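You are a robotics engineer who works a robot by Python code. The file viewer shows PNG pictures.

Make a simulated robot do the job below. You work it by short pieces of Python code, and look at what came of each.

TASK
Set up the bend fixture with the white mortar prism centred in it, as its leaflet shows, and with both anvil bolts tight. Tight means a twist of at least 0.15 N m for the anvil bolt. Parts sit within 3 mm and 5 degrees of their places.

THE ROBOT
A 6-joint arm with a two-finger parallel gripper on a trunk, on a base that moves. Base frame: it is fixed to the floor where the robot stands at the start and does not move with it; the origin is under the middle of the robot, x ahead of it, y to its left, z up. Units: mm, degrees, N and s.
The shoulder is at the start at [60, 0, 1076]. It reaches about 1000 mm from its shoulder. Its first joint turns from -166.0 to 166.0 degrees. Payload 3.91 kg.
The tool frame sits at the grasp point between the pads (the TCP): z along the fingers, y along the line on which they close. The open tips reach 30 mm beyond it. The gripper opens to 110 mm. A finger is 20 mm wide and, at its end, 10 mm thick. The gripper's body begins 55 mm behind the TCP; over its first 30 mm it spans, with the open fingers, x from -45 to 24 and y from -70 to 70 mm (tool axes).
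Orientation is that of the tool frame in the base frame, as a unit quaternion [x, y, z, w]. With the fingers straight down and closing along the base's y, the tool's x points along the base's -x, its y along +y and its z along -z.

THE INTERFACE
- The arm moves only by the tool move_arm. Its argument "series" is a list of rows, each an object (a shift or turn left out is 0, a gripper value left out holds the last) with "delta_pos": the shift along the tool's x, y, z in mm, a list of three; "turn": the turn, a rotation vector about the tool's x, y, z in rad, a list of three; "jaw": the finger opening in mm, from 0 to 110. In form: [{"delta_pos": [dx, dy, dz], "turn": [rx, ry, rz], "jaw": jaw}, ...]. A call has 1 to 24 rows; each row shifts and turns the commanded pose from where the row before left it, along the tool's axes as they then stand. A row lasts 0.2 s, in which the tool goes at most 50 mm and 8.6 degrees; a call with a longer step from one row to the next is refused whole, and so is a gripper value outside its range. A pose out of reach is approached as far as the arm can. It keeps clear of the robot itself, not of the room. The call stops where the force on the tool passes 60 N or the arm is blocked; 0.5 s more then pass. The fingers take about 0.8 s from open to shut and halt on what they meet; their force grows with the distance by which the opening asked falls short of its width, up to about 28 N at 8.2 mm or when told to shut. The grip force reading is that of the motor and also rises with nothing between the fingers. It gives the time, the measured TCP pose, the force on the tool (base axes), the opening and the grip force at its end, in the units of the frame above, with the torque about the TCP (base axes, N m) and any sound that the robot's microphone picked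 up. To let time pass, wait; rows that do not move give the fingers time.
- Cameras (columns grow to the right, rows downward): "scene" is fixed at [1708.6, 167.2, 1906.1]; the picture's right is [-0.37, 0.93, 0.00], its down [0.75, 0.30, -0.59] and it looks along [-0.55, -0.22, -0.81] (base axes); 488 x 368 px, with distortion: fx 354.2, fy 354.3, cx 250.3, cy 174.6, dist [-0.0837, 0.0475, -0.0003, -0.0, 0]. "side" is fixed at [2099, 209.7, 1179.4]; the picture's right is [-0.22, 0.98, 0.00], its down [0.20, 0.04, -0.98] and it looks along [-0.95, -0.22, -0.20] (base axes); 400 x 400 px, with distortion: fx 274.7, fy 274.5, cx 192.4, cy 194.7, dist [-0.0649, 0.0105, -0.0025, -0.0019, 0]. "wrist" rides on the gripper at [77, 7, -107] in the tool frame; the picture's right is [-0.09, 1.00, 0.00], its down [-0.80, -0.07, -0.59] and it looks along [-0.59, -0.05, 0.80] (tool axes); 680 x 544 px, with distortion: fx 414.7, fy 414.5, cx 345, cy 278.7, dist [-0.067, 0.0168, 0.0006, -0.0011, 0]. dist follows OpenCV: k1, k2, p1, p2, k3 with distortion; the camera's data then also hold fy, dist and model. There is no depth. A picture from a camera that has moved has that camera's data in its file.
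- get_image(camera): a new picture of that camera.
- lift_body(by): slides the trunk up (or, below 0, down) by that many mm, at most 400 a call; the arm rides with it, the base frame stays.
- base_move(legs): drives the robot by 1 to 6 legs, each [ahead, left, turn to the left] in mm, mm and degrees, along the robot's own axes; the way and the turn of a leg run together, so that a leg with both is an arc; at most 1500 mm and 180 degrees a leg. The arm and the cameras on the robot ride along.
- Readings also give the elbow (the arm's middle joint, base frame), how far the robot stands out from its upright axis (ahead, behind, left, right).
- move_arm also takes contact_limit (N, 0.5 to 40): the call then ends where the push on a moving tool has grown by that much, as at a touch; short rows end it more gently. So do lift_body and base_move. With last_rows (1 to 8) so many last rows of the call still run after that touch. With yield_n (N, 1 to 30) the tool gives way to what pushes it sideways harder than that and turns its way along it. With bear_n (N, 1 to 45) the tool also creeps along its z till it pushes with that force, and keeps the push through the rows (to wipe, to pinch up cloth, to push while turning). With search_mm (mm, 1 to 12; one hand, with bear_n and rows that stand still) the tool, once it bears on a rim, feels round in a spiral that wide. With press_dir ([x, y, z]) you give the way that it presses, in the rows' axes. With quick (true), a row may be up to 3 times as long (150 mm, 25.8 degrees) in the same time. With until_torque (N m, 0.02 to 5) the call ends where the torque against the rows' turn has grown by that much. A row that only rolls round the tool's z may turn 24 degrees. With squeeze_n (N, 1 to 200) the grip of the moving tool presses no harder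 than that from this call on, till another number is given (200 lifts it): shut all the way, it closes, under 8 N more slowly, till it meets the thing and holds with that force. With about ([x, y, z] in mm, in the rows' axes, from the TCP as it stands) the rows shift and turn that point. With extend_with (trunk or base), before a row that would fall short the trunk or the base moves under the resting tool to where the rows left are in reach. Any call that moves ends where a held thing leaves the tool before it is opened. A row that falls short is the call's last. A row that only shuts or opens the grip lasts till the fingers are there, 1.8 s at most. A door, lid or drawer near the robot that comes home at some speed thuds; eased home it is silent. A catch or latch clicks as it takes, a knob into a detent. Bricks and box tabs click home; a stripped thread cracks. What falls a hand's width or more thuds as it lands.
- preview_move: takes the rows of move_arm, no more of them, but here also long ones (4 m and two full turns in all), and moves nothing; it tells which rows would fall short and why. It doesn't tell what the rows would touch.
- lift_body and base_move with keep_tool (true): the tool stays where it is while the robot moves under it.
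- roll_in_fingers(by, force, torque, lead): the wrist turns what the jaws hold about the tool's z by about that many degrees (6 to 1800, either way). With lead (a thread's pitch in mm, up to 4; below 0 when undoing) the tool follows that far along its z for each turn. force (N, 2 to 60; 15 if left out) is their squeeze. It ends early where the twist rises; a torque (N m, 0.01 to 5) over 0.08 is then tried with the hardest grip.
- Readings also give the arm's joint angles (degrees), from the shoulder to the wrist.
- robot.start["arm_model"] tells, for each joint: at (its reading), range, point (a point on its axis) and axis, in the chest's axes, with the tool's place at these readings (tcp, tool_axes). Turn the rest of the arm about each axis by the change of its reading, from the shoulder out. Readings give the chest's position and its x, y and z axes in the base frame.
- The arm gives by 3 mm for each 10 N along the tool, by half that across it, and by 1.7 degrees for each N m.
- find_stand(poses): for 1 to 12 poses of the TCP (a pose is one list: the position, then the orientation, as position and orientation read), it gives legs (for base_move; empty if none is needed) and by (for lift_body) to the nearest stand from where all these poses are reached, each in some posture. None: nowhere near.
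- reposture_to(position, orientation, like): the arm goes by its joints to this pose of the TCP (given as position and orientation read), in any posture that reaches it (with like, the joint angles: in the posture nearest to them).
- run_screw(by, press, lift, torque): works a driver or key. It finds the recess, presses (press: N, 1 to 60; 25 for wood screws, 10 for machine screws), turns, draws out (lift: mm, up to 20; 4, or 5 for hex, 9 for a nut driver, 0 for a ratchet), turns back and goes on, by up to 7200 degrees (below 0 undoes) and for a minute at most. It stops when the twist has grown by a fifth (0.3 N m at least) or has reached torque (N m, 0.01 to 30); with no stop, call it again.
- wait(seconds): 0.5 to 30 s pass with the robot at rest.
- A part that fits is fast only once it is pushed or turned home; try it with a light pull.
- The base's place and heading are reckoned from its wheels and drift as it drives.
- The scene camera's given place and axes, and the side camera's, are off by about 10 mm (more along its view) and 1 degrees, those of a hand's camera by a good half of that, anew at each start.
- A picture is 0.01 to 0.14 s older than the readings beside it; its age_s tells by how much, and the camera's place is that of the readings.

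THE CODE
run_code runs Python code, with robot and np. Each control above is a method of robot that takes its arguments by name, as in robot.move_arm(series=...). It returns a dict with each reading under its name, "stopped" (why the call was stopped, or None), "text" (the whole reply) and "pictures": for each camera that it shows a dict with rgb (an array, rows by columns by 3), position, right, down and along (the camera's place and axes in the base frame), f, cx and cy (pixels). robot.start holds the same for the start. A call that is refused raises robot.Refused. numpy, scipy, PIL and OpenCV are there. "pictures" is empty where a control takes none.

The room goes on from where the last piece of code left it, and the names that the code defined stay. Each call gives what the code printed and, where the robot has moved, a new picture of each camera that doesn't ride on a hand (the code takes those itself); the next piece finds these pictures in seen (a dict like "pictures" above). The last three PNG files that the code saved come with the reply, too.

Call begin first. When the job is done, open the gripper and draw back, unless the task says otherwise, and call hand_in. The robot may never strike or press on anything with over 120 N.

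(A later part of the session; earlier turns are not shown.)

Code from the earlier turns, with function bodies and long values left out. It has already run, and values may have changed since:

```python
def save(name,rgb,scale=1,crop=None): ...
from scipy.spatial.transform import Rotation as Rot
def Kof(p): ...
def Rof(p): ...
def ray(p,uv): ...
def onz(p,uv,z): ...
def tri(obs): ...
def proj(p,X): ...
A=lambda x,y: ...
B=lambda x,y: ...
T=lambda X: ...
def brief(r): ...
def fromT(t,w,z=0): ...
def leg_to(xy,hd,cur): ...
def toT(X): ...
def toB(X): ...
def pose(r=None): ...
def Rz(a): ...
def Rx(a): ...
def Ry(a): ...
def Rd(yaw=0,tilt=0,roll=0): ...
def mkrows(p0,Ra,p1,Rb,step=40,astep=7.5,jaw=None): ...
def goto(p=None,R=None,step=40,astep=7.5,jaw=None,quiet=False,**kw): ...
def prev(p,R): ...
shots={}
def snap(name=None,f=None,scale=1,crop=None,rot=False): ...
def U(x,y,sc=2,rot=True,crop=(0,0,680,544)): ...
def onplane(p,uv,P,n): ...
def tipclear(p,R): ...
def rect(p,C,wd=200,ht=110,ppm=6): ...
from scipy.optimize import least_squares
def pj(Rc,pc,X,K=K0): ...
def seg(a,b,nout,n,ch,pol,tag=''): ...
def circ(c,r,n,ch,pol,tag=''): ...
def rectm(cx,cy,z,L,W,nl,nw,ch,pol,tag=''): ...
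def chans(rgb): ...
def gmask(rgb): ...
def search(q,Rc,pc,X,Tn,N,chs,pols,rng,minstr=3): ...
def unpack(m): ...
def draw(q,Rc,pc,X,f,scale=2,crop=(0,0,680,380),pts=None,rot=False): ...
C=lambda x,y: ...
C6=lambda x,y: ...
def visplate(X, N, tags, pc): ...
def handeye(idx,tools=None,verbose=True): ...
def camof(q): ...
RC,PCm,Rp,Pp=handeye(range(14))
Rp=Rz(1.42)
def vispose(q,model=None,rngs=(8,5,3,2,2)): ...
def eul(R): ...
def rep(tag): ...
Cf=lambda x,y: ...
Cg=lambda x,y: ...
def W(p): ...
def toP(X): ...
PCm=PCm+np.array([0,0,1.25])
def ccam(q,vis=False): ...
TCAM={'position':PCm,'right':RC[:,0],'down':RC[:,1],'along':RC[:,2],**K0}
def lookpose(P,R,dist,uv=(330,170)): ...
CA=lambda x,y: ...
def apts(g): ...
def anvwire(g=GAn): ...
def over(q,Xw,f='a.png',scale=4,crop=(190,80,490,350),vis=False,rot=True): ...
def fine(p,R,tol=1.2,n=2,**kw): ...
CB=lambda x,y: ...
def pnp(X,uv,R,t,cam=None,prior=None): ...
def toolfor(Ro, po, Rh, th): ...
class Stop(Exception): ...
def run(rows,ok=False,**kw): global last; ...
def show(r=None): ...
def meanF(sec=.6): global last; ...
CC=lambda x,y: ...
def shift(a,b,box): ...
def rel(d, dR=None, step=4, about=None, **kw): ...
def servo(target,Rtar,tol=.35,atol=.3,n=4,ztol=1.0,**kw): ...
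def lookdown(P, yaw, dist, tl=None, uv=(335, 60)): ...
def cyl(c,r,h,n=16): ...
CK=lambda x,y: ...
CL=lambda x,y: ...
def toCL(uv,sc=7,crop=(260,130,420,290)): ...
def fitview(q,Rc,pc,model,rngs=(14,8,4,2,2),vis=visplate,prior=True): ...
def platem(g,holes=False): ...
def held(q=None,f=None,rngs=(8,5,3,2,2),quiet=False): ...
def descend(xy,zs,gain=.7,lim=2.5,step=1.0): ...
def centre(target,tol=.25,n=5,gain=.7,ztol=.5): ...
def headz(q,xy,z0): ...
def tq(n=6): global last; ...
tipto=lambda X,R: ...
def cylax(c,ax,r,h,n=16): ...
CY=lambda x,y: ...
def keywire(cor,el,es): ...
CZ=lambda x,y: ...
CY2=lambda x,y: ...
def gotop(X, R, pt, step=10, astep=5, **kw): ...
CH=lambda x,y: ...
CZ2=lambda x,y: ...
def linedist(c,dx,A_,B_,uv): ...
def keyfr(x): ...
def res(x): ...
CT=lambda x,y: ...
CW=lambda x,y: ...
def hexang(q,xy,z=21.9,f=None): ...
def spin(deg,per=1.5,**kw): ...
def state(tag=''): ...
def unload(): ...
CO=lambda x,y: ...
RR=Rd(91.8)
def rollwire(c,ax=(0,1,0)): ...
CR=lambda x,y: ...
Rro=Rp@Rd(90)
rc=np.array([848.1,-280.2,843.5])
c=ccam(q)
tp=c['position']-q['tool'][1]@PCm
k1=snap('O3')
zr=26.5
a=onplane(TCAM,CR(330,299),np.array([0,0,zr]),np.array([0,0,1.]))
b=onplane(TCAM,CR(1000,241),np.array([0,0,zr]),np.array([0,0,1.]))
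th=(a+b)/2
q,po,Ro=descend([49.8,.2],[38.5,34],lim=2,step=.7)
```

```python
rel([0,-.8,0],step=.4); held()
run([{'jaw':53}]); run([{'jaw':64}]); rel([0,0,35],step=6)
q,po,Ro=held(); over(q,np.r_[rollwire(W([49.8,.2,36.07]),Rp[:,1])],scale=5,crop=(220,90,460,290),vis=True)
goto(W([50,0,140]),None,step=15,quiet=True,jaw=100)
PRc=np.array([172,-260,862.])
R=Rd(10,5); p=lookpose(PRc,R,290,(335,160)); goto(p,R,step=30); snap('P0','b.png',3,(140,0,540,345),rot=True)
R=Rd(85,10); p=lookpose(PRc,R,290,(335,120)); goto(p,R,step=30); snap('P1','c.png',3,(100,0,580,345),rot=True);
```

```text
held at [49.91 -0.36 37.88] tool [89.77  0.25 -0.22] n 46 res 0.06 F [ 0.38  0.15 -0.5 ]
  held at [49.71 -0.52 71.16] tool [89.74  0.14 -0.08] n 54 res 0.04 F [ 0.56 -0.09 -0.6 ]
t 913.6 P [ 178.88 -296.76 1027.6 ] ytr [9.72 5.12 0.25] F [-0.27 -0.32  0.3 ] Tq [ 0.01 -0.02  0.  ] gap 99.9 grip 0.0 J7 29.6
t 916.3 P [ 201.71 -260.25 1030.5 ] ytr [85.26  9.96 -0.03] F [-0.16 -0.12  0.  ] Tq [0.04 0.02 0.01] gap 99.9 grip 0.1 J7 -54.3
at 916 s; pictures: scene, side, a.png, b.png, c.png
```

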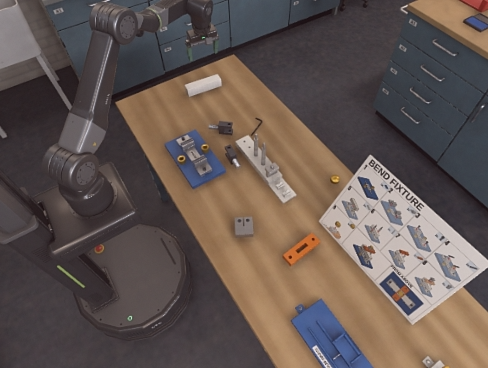

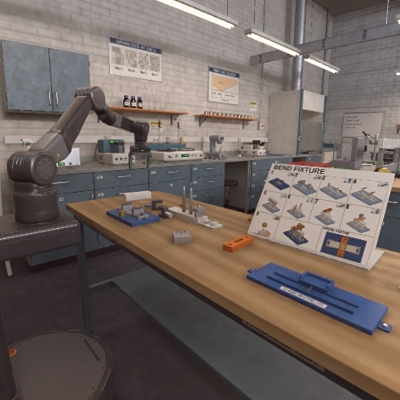

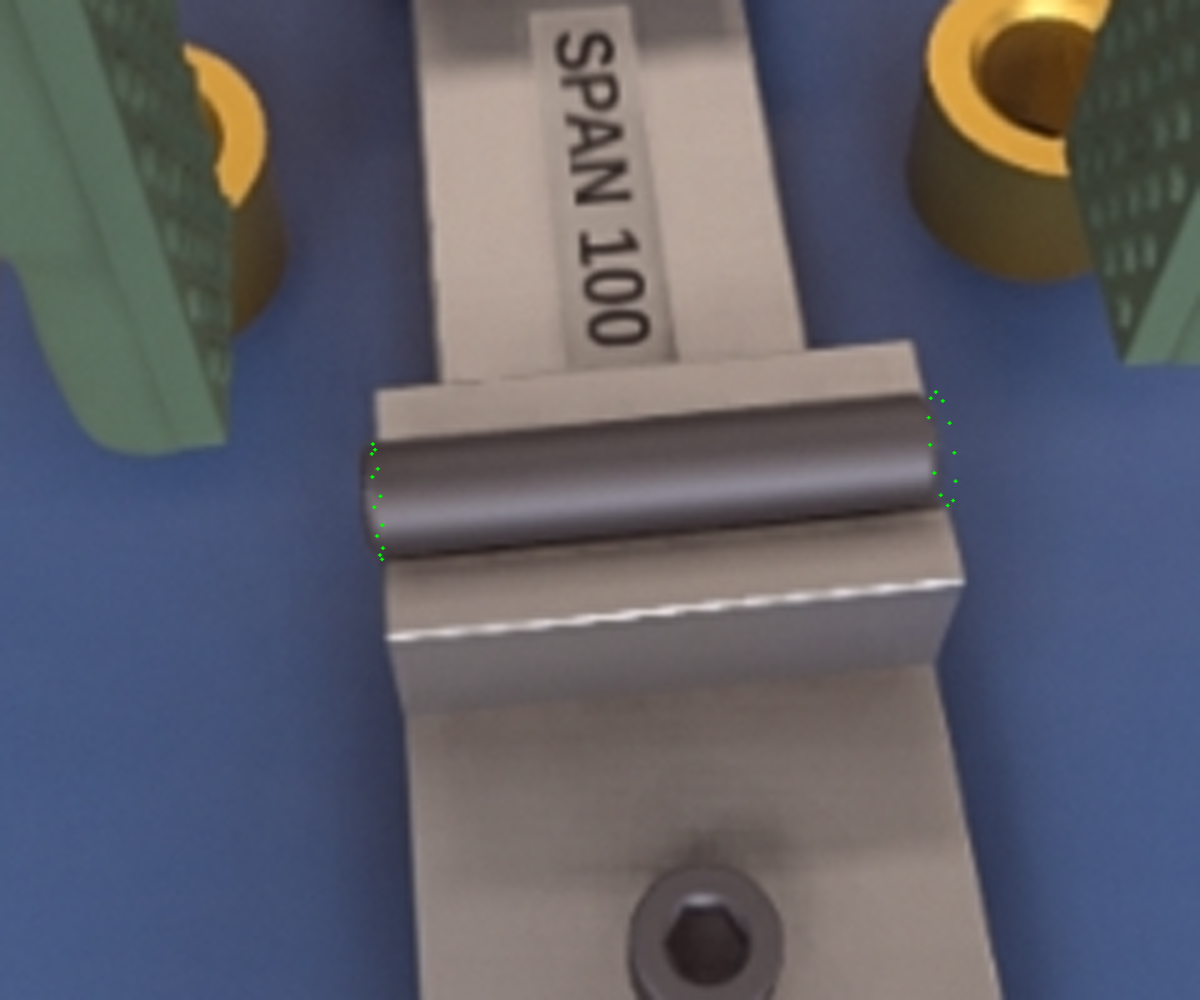

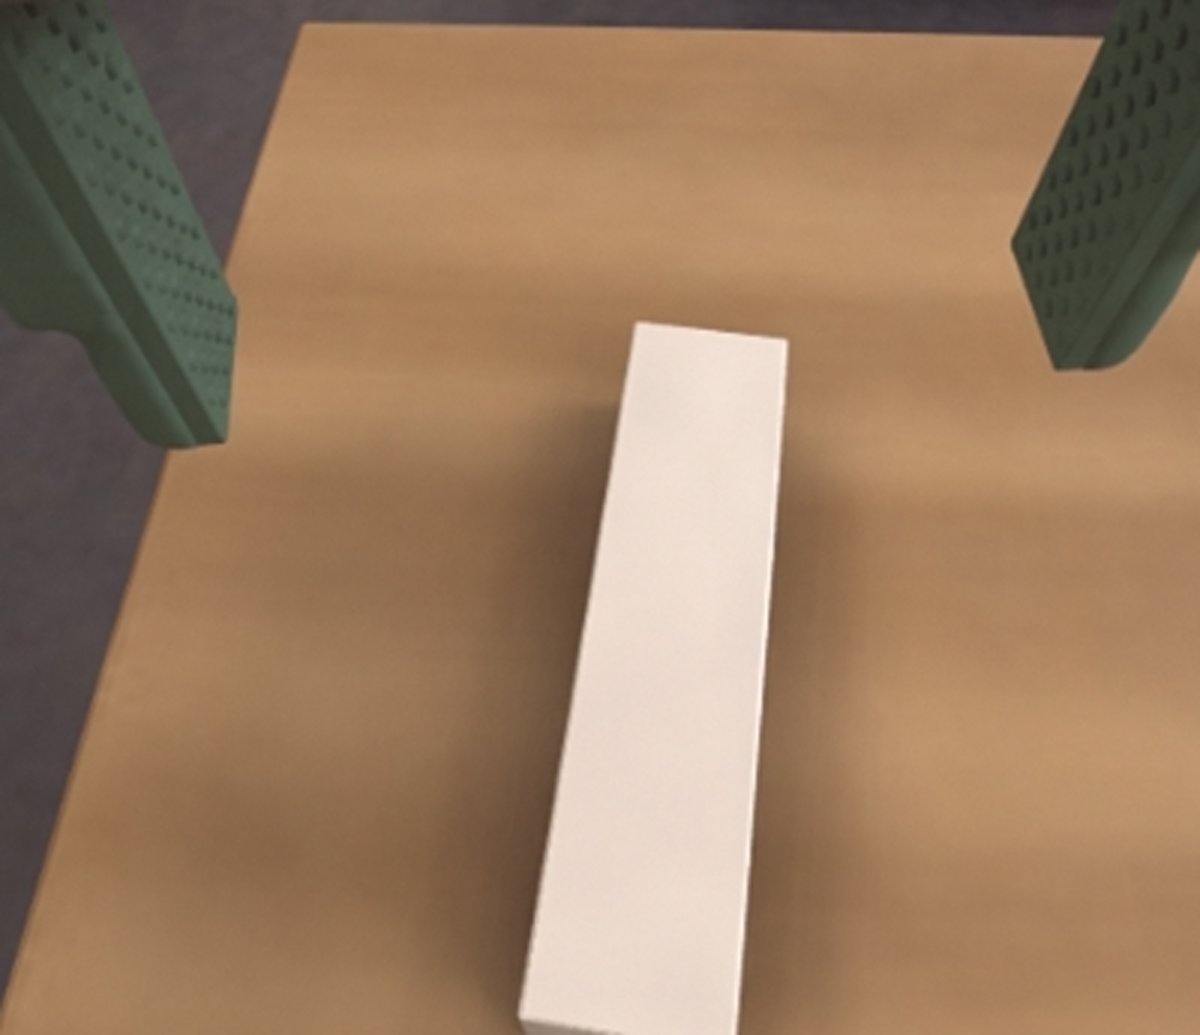

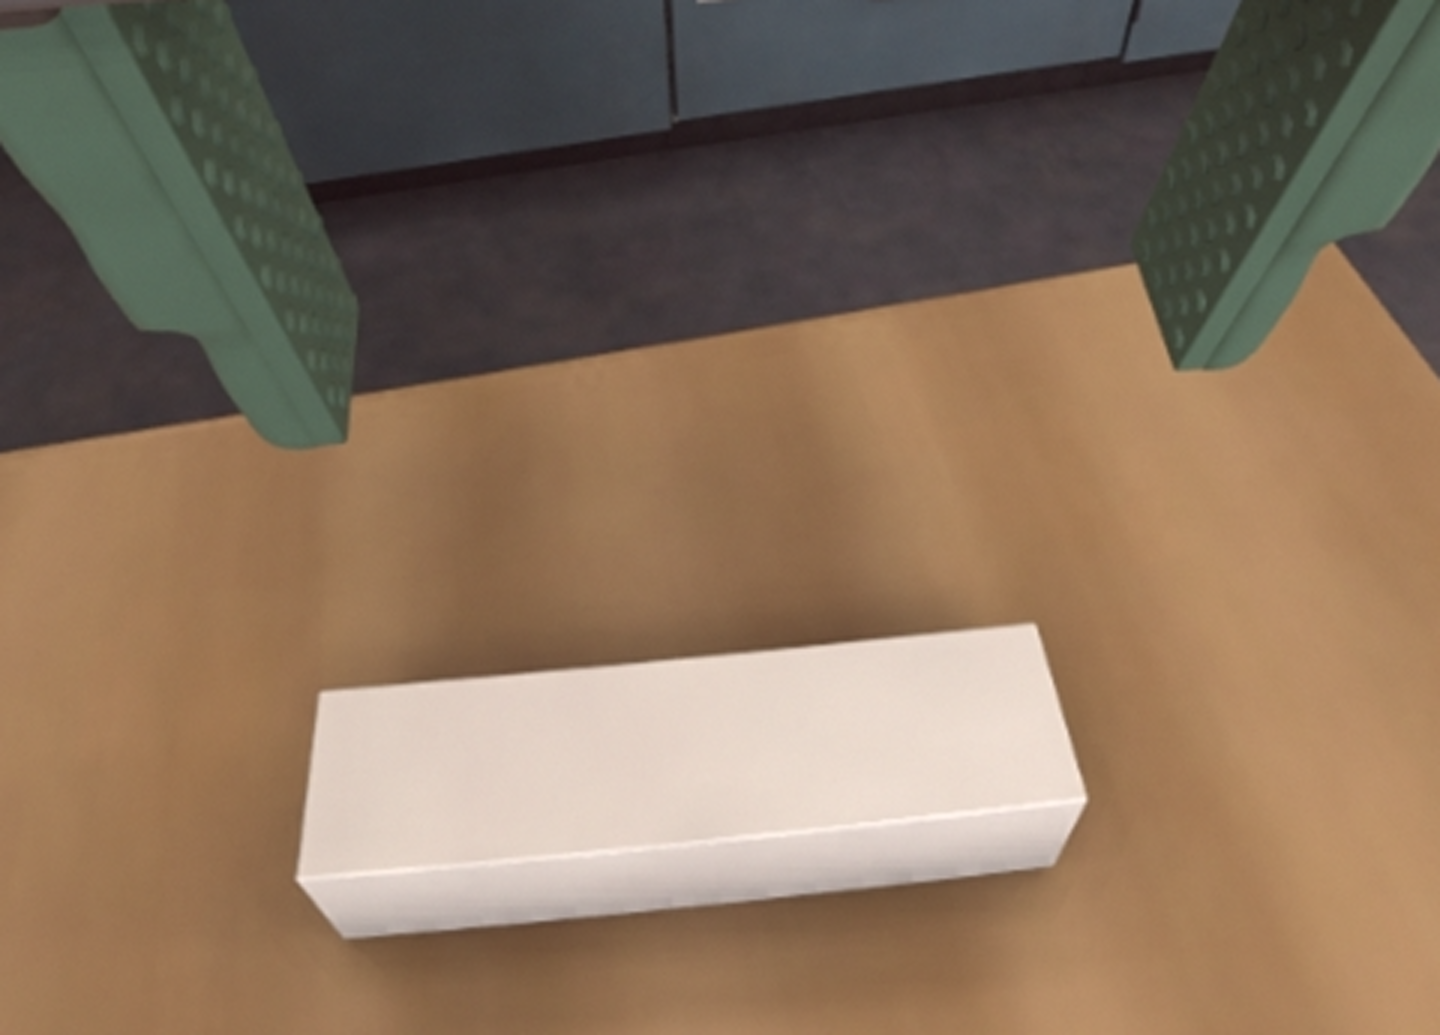

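```python
p0_,p1_=ccam(shots['P0']),ccam(shots['P1'])
D0=lambda x,y:U(x,y,3,True,(140,0,540,345)); D1=lambda x,y:U(x,y,3,True,(100,0,580,345))
# prism frame: x along length (away from robot), origin at the middle of the top face
obP=[(p0_,D0,[((1,1,0),(637,322)),((1,-1,0),(788,340)),((-1,1,0),(518,1016))]),(p1_,D1,[((-1,1,0),(319,691)),((1,1,0),(1035,623)),((1,-1,0),(1088,799)),((-1,-1,0),(297,879)),((-1,-1,1),(345,939)),((1,-1,1),(1054,866))])]
def res(x):
    out=[]
    for j,(c,D,o) in enumerate(obP):
        X=np.array([np.array(k)*[x[4]/2,x[5]/2,-x[6]] for k,_ in o])@Rz(x[3]).T+x[:3]; dx=x[7+3*j:10+3*j]
        out+=list(((pj(Rof(c),c['position']+dx,X)-np.array([D(*v) for _,v in o]))/.3).ravel())+list(dx/.6)
    return out
sol=least_squares(res,np.r_[172,-260,862,88,160,40,40,np.zeros(6)]); print(sol.x,np.std(sol.fun)); PX=sol.x.copy()
```

```text
[ 187.01 -273.06  860.97   85.28  158.99   39.25   40.03   -0.17    0.2     0.2     0.17   -0.2    -0.2 ] 0.753497219571612
at 916 s; pictures: none, as the robot has not moved
```

```python
def prismwire(c,yaw,L=160,Wd=40):
    P=[(x,y,0) for x in np.arange(-L/2,L/2+1,8) for y in (-Wd/2,Wd/2)]+[(x,y,0) for x in (-L/2,L/2) for y in np.arange(-Wd/2,Wd/2+1,4)]
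    return np.array(P)@Rz(yaw).T+c
RPr=Rd(PX[3]-90); pc_=PX[:3].copy()
goto(pc_+[0,-10,110],RPr,step=25,jaw=66); goto(pc_+[0,-10,45],RPr,step=12)
q=snap('P2'); over(q,prismwire(pc_,PX[3]),scale=3,crop=(160,0,520,345));
```

```text
t 919.2 P [ 186.13 -283.24  971.  ] ytr [-4.97 -0.03 -0.25] F [ 0.48 -0.15 -0.1 ] Tq [0.   0.01 0.  ] gap 65.7 grip 0.2 J7 42.1
t 920.8 P [ 186.35 -282.35  906.1 ] ytr [-4.35  0.28  0.23] F [-0.54 -0.27  0.2 ] Tq [-0.02  0.01 -0.01] gap 65.7 grip 0.1 J7 41.2
at 921 s; pictures: scene, side, a.png
```

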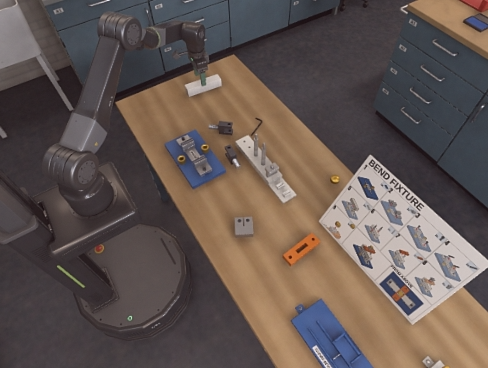

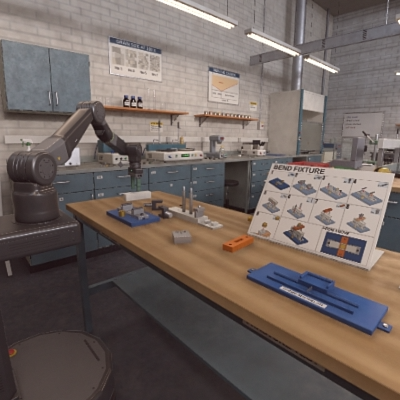

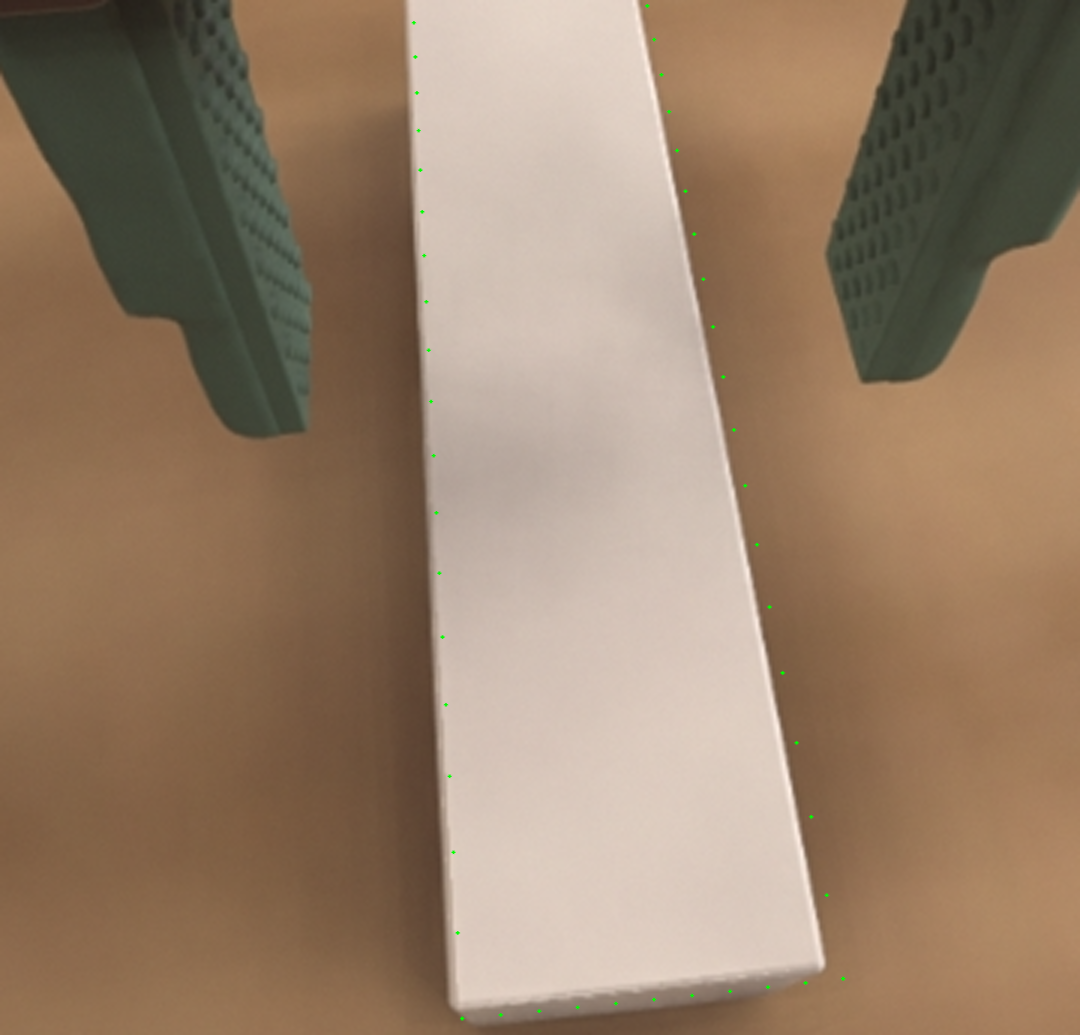

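```python
c=ccam(q); DZ=lambda x,y:U(x,y,3,True,(160,0,520,345))
a=onz(c,DZ(449,1010),861); b=onz(c,DZ(826,968),861); a2=onz(c,DZ(406,10),861); b2=onz(c,DZ(641,10),861)
e=((a2+b2)-(a+b)); e=((a2-a)/np.linalg.norm(a2-a)+(b2-b)/np.linalg.norm(b2-b)); e/=np.linalg.norm(e); end=(a+b)/2; print(a,b,np.linalg.norm(a-b),np.degrees(np.arctan2(e[1],e[0])))
tp=c['position']-q['tool'][1]@PCm; tgt=end+e*72.5; tgt[2]=857.5; RPr=Rd(np.degrees(np.arctan2(e[1],e[0]))-90)
goto(pose()[0]+tgt-tp,RPr,step=6,contact_limit=4)
run([{'jaw':0}]); run([{},{}]); show(); k0=snap()
rel([0,0,13],step=3); print(meanF(2)); k1=snap('P3','a.png',3,(160,0,520,345),rot=True); show()
print(np.abs(k0['rgb'][:30,260:380].astype(float)-k1['rgb'][:30,260:380]).mean())
```

```text
[ 159.29 -350.2   861.  ] [ 198.9  -353.21  861.  ] 39.731404209995866 85.17291444917987
t 923.2 P [ 185.7  -279.23  857.5 ] ytr [-4.61 -0.07 -0.15] F [-0.07 -0.42  0.  ] Tq [-0.01  0.    0.03] gap 65.7 grip 0.0 J7 41.6
t 924.8 P [ 185.78 -279.18  857.6 ] ytr [-4.72 -0.28 -0.23] F [2.7  1.21 0.  ] Tq [ 0.24  0.   -0.09] gap 39.9 grip 27.7 J7 41.6
   >> ['mean force: [0.08, 1.95, 0.28]']
[-0.03 -0.04 -5.57]
t 928.3 P [ 184.37 -277.73  868.1 ] ytr [-4.72 -0.39 -0.27] F [-0.1 -0.2 -5.2] Tq [-0.01  0.01  0.  ] gap 39.9 grip 28.1 J7 41.6
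   >> ['mean force: [0.01, -0.05, -5.57]']
6.2273148148148145
at 928 s; pictures: scene, side, a.png
```

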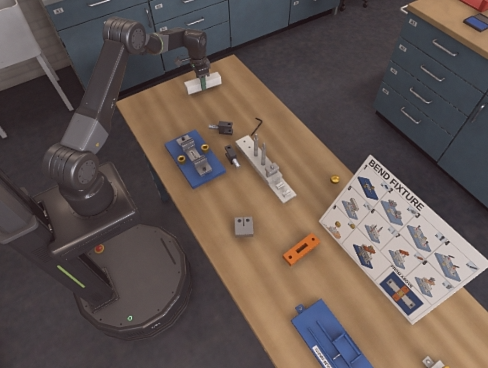

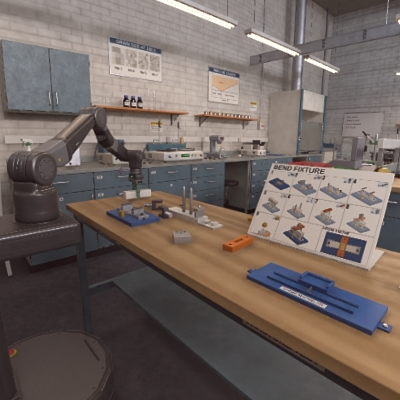

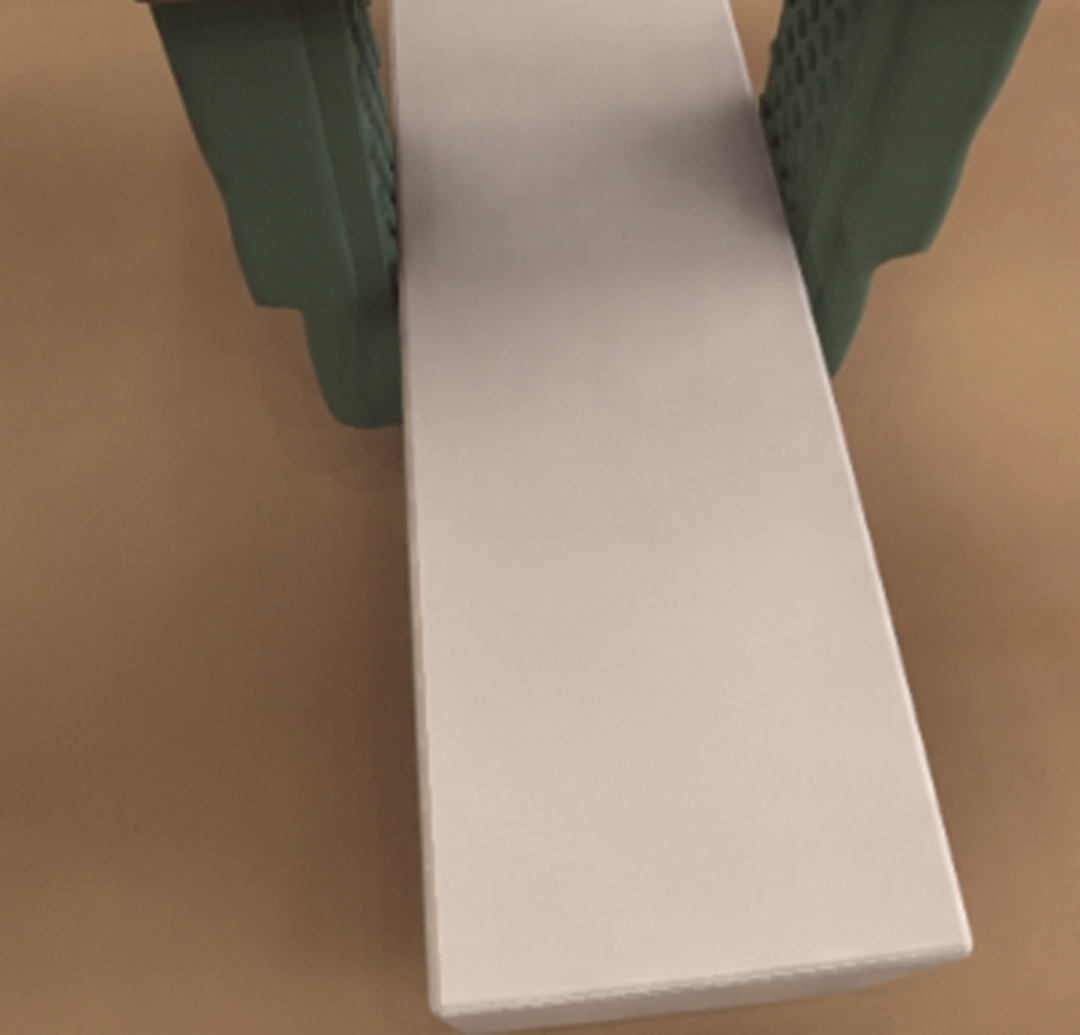

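```python
zt=-3.5; pl_=lambda x,y:onplane(TCAM,DZ(x,y),np.array([0,0,zt]),np.array([0,0,1.]))
a,b,a2,b2=pl_(430,1016),pl_(973,951),pl_(391,20),pl_(731,10); print(a,b,a2,b2,np.linalg.norm(a-b),np.linalg.norm(a2[1]-b2[1]))
e=((a2-a)/np.linalg.norm(a2-a)+(b2-b)/np.linalg.norm(b2-b)); e/=np.linalg.norm(e); th=(a+b)/2+e*79.8+[0,0,40]; print(e,th)
Rh=np.array([e,np.cross([0,0,-1.],e),[0,0,-1.]]).T
pt,Rt=toolfor(Rz(180),[0,0,55],Rh,th); print(pt,eul(Rt))
goto([230,-400,876],None,step=12); goto([270,-480,876],Rt,step=10,astep=4); goto([285,-487,pt[2]],None,step=8,quiet=True)
goto(pt,Rt,step=14); q,po,Ro=held(f='a.png'); print(Rot.from_matrix(Ro).as_euler('ZXY',degrees=True))
```

```text
[72.39 19.78 -3.5 ] [ 72.22 -19.55  -3.5 ] [-25.65  19.46  -3.5 ] [-23.23 -19.9   -3.5 ] 39.33521525223755 39.35500408219454
[-1. -0.  0.] [-7.49 -0.16 36.5 ]
[ 536.33 -486.27  932.36] [91.62  0.    0.  ]
t 930.8 P [ 232.28 -401.43  878.7 ] ytr [-4.72 -0.39 -0.27] F [-0.02 -0.14 -5.7 ] Tq [-0.03 -0.02  0.03] gap 39.9 grip 28.2 J7 45.2
t 936.8 P [ 268.94 -479.57  874.5 ] ytr [91.02 -0.21 -0.15] F [-0.28  0.04 -6.7 ] Tq [ 0.01 -0.03  0.02] gap 39.9 grip 28.0 J7 -47.4
t 943.0 P [ 535.17 -485.17  930.7 ] ytr [91.84  0.    0.  ] F [-0.18  0.24 -4.6 ] Tq [-0.03 -0.05 -0.02] gap 39.9 grip 27.9 J7 -79.9
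  held at [-0.28  1.14 53.57] tool [90.47  0.01 -0.04] n 67 res 0.05 F [-0.18  0.24 -4.6 ]
[-179.73   -0.04   -0.01]
at 943 s; pictures: scene, side, a.png
```

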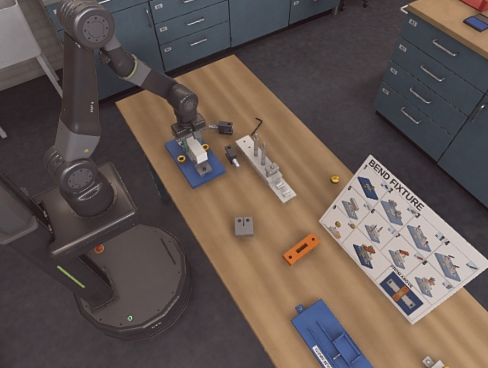

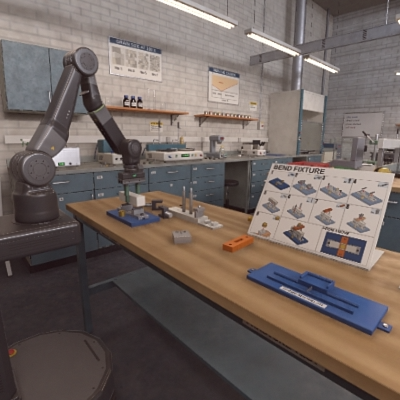

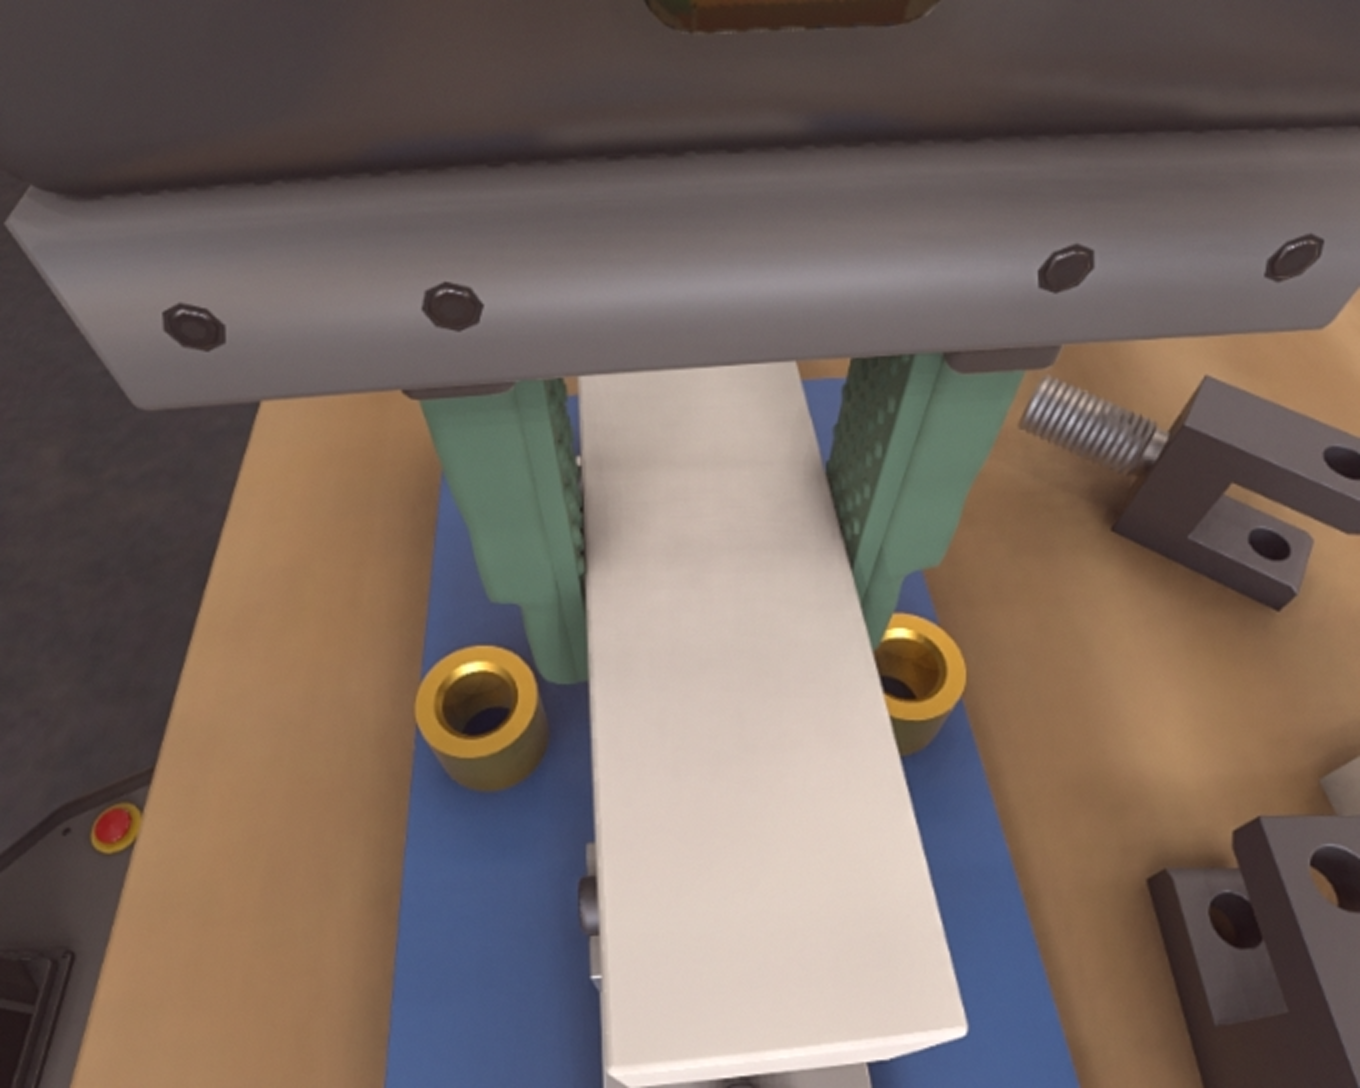

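```python
def platem(g,holes=False):
    L,W_,hx,hr,by,bz,br,lz,lL,lW=g
    return rectm(0,0,0,L,W_,30,20,'B',-1,'plate')+circ([0,by,bz],br,24,'Y',-1,'bush')+circ([0,-by,bz],br,24,'Y',-1,'bush')
q,po,Ro=centre([0,0,45],tol=.35,n=3,ztol=1)
q,po,Ro=descend([0,0],[43,38],lim=2.5,step=.7)
for i in range(4):
    F=meanF()
    if F[2]>-1: break
    rel([-po[0]*.5,-po[1]*.5,-.9],step=.5); q,po,Ro=held()
print(F,Rot.from_matrix(Ro).as_euler('ZXY',degrees=True)); save('a.png',q['rgb'][::-1,::-1],2)
```

```text
held at [-0.29  1.14 53.57] tool [90.47 -0.01 -0.04] n 67 res 0.05 F [-0.18  0.24 -4.6 ]
  held at [ 0.69  0.18 44.59] tool [90.48 -0.04 -0.02] n 67 res 0.04 F [-0.94 -0.06 -5.6 ]
  held at [ 0.73  0.42 44.69] tool [90.48 -0.03 -0.03] n 67 res 0.04 F [-0.49 -0.35 -5.6 ]
  held at [ 0.53 -0.42 44.38] tool [90.47 -0.02 -0.03] n 68 res 0.04 F [-0.46 -1.07 -5.4 ]
  held at [ 0.53 -0.42 44.4 ] tool [90.46 -0.03 -0.02] n 68 res 0.04 F [-0.46 -1.07 -5.4 ]
  held at [-0.54  0.42 43.8 ] tool [90.45 -0.04 -0.06] n 67 res 0.04 F [ 0.48 -0.15 -5.1 ]
touch: stopped in row 5: the force on the tool changed by as much a
F [ 0.29 -0.07 -4.25]
  held at [-0.88 -0.32 41.29] tool [90.44 -0.15 -0.02] n 68 res 0.05 F [ 0.04  0.28 -3.7 ]
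  held at [-0.21  0.21 41.29] tool [90.46 -0.15 -0.08] n 65 res 0.06 F [-1.47 -0.69 -2.8 ]
  held at [ 0.34  0.45 41.21] tool [90.45 -0.21 -0.16] n 66 res 0.04 F [-1.43  0.44 -2.3 ]
  held at [ 0.38  0.32 41.15] tool [90.49 -0.21 -0.12] n 66 res 0.05 F [ 0.53 -0.73  1.8 ]
[1.05 0.58 1.67] [-179.71   -0.12    0.21]
at 952 s; pictures: scene, side, a.png
```

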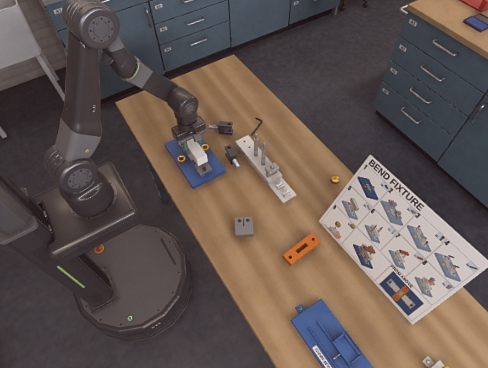

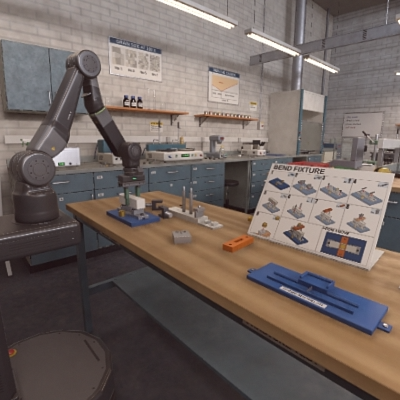

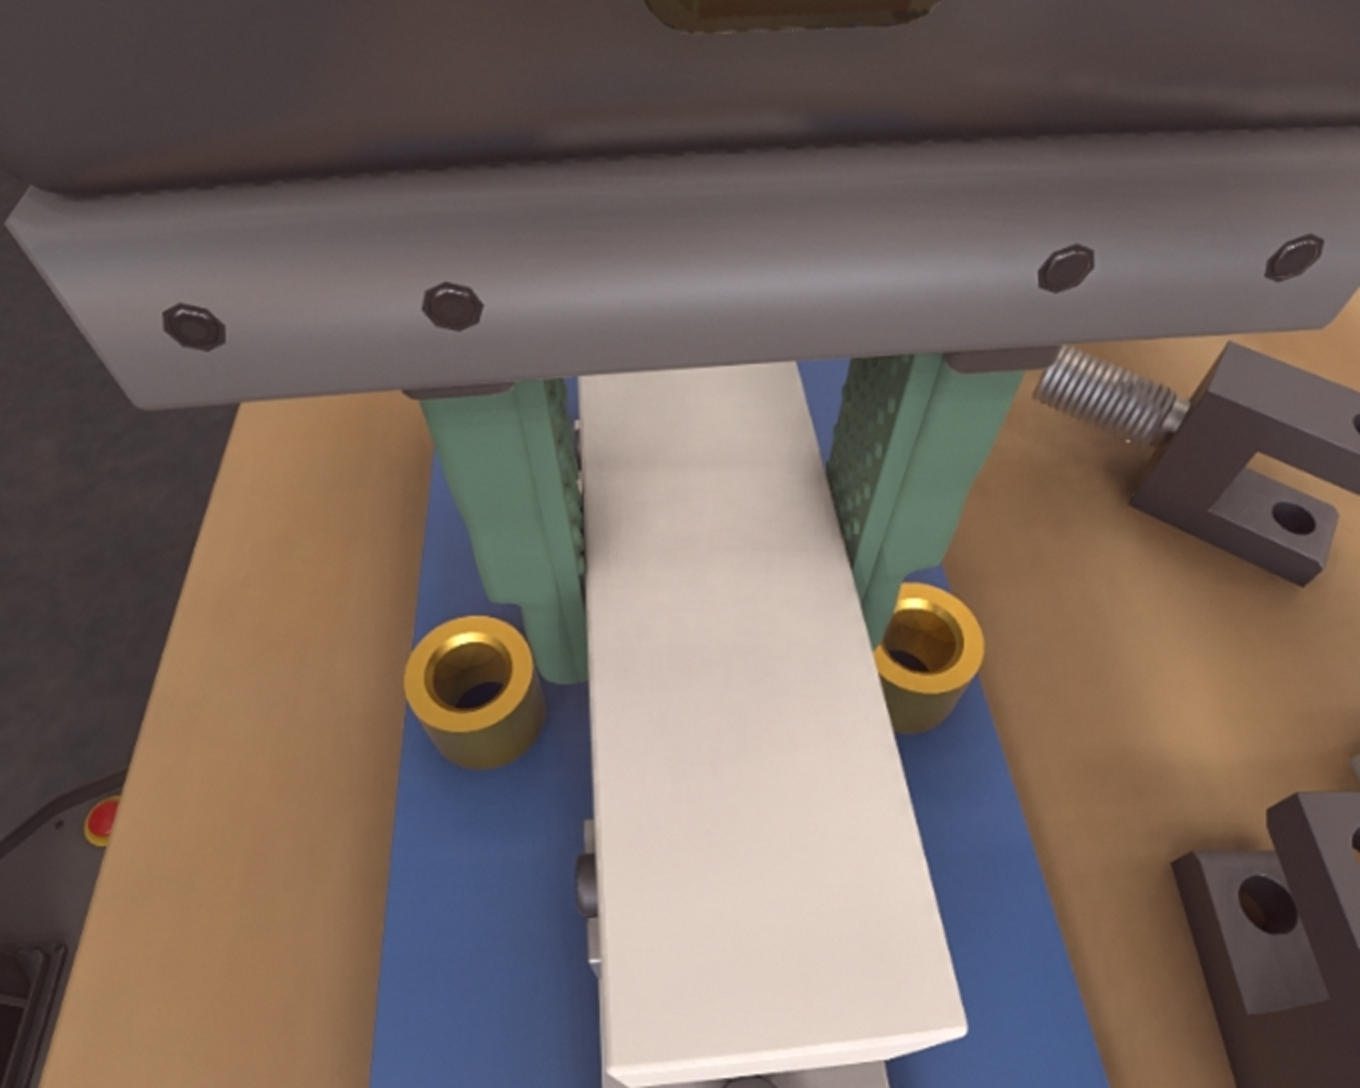

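```python
run([{'jaw':44}]); run([{'jaw':60}]); rel([0,0,70],step=8)
R=Rd(1.4,0); p=lookpose(W([0,0,60]),R,260,(335,140)); goto(p,R,step=20,jaw=110)
q=snap('F0'); vispose(q); print(q['fit'][4].sum(),q['fit'][5])
over(q,np.r_[prismwire(W([0,0,81.1]),1.42),cyl(W([86,0,22]),6.5,[0]),cyl(W([-86,0,22]),6.5,[0])],scale=3,crop=(110,0,560,280),vis=True)
R=Rd(0,20); p=lookpose([672,-283,915],R,215,(335,190)); print(p); goto(p+[0,0,0],R,step=20); q=snap('Q0','b.png',4,(190,50,490,345),rot=True)
R=Rd(-80,15); p=lookpose([672,-283,925],R,215,(335,190)); print(p); goto(pose()[0]+[-30,0,25],Rd(-30,15),quiet=True); goto(p,R,step=20); q=snap('Q1','c.png',4,(190,50,490,345),rot=True)
```

```text
t 960.7 P [ 529.34 -488.03 1042.9 ] ytr [ 1.45  0.14 -0.08] F [0.08 0.92 0.5 ] Tq [-0.03 -0.03  0.01] gap 109.9 grip 0.1 J7 11.5
107 0.06482781017724441
[ 673.42 -323.68  995.14]
t 963.6 P [ 673.22 -322.34  993.8 ] ytr [ 0.19 19.95  0.01] F [-0.79  0.41 -1.  ] Tq [0.04 0.   0.02] gap 109.9 grip 0.0 J7 -9.9
[ 639.22 -290.23 1008.39]
t 966.9 P [ 638.81 -289.46 1006.4 ] ytr [-79.91  14.92  -0.  ] F [-0.47  0.65 -0.3 ] Tq [-0.02 -0.    0.  ] gap 109.9 grip 0.1 J7 91.5
at 967 s; pictures: scene, side, a.png, b.png, c.png
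```

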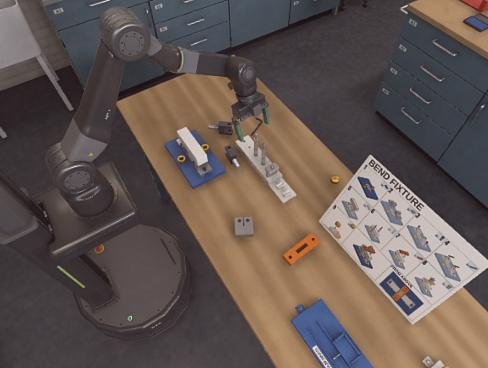

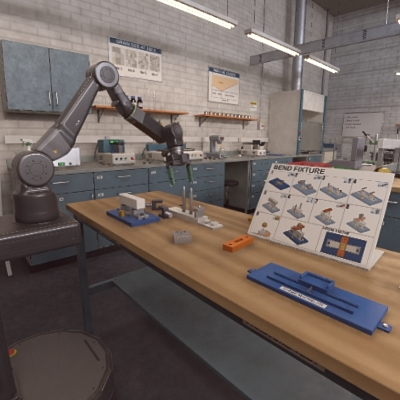

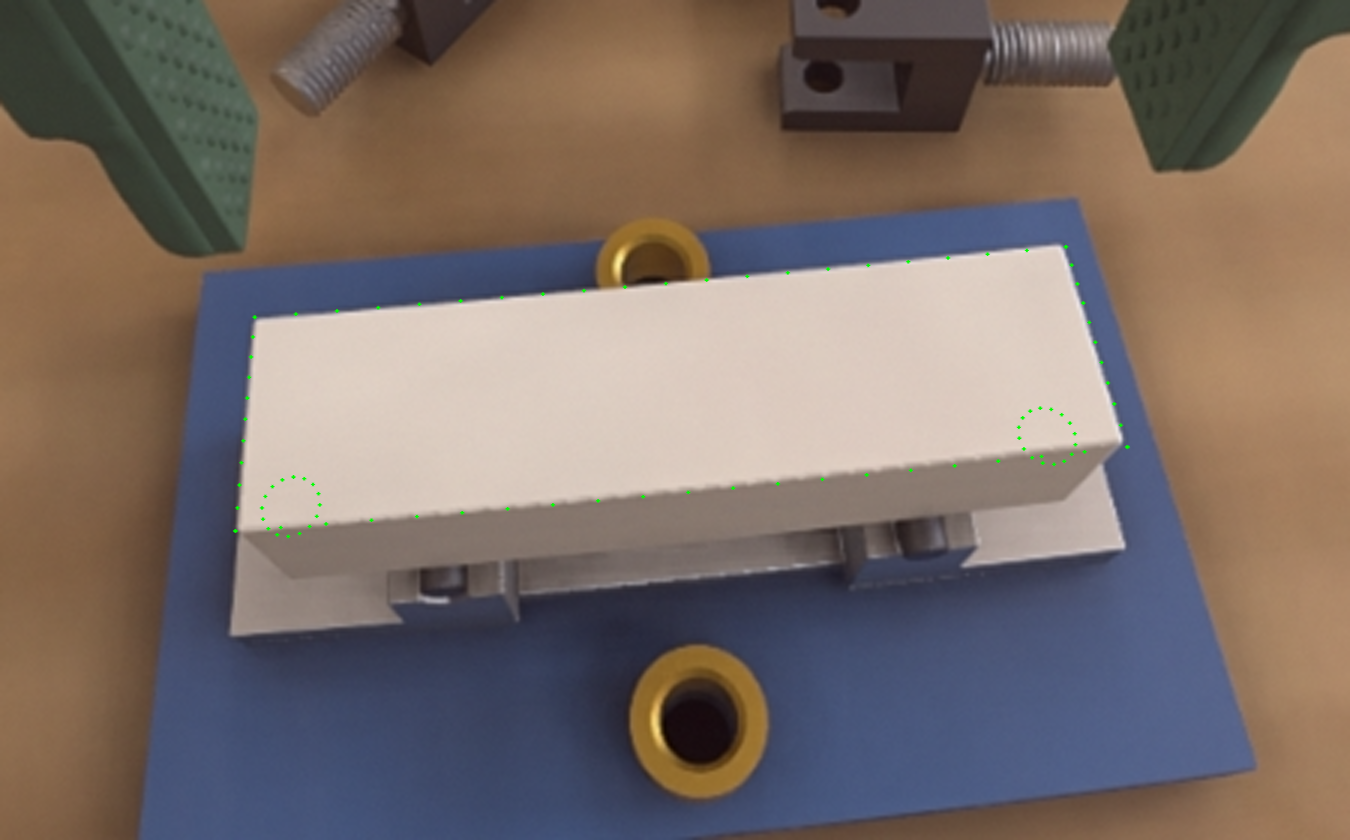

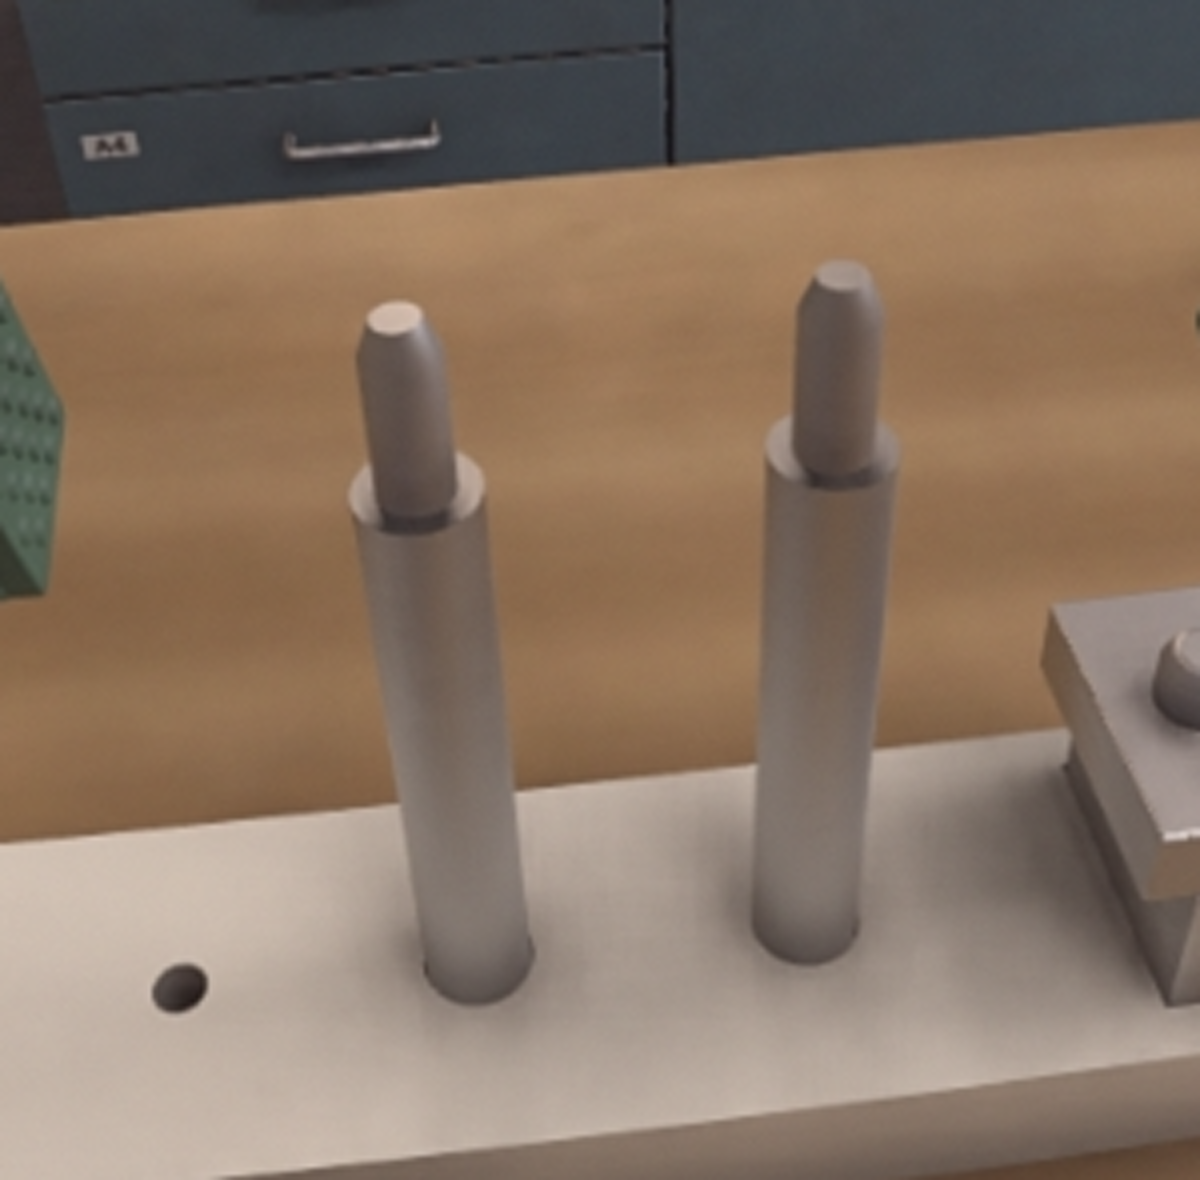

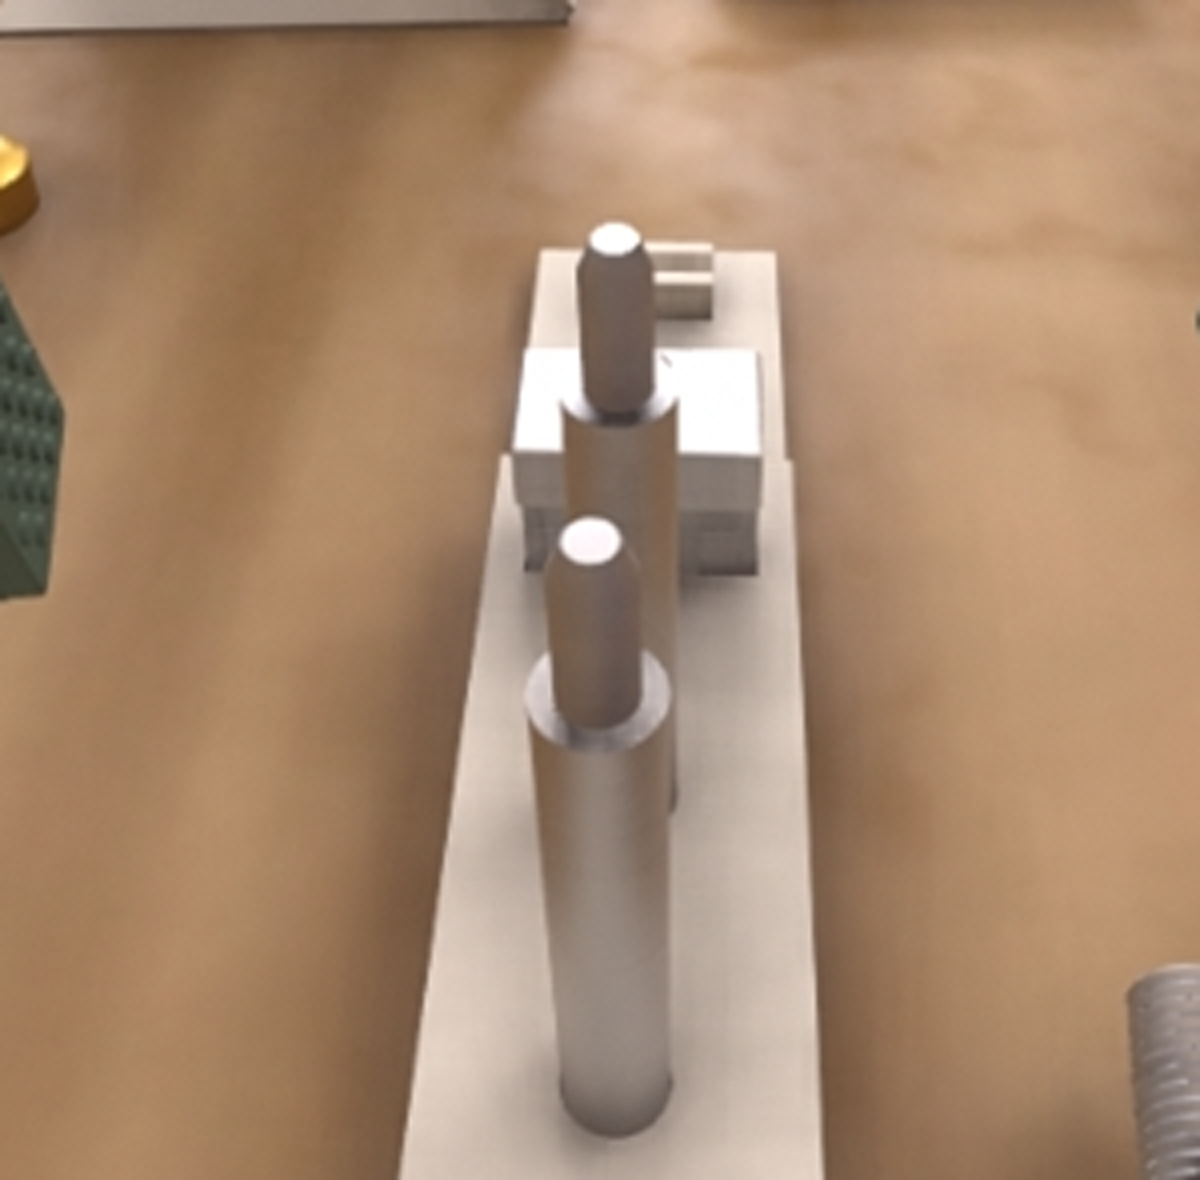

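```python
show()
```

```text
t 966.9 P [ 638.81 -289.46 1006.4 ] ytr [-79.91  14.92  -0.  ] F [-0.47  0.65 -0.3 ] Tq [-0.02 -0.    0.  ] gap 109.9 grip 0.1 J7 91.5
at 967 s; pictures: none, as the robot has not moved
```

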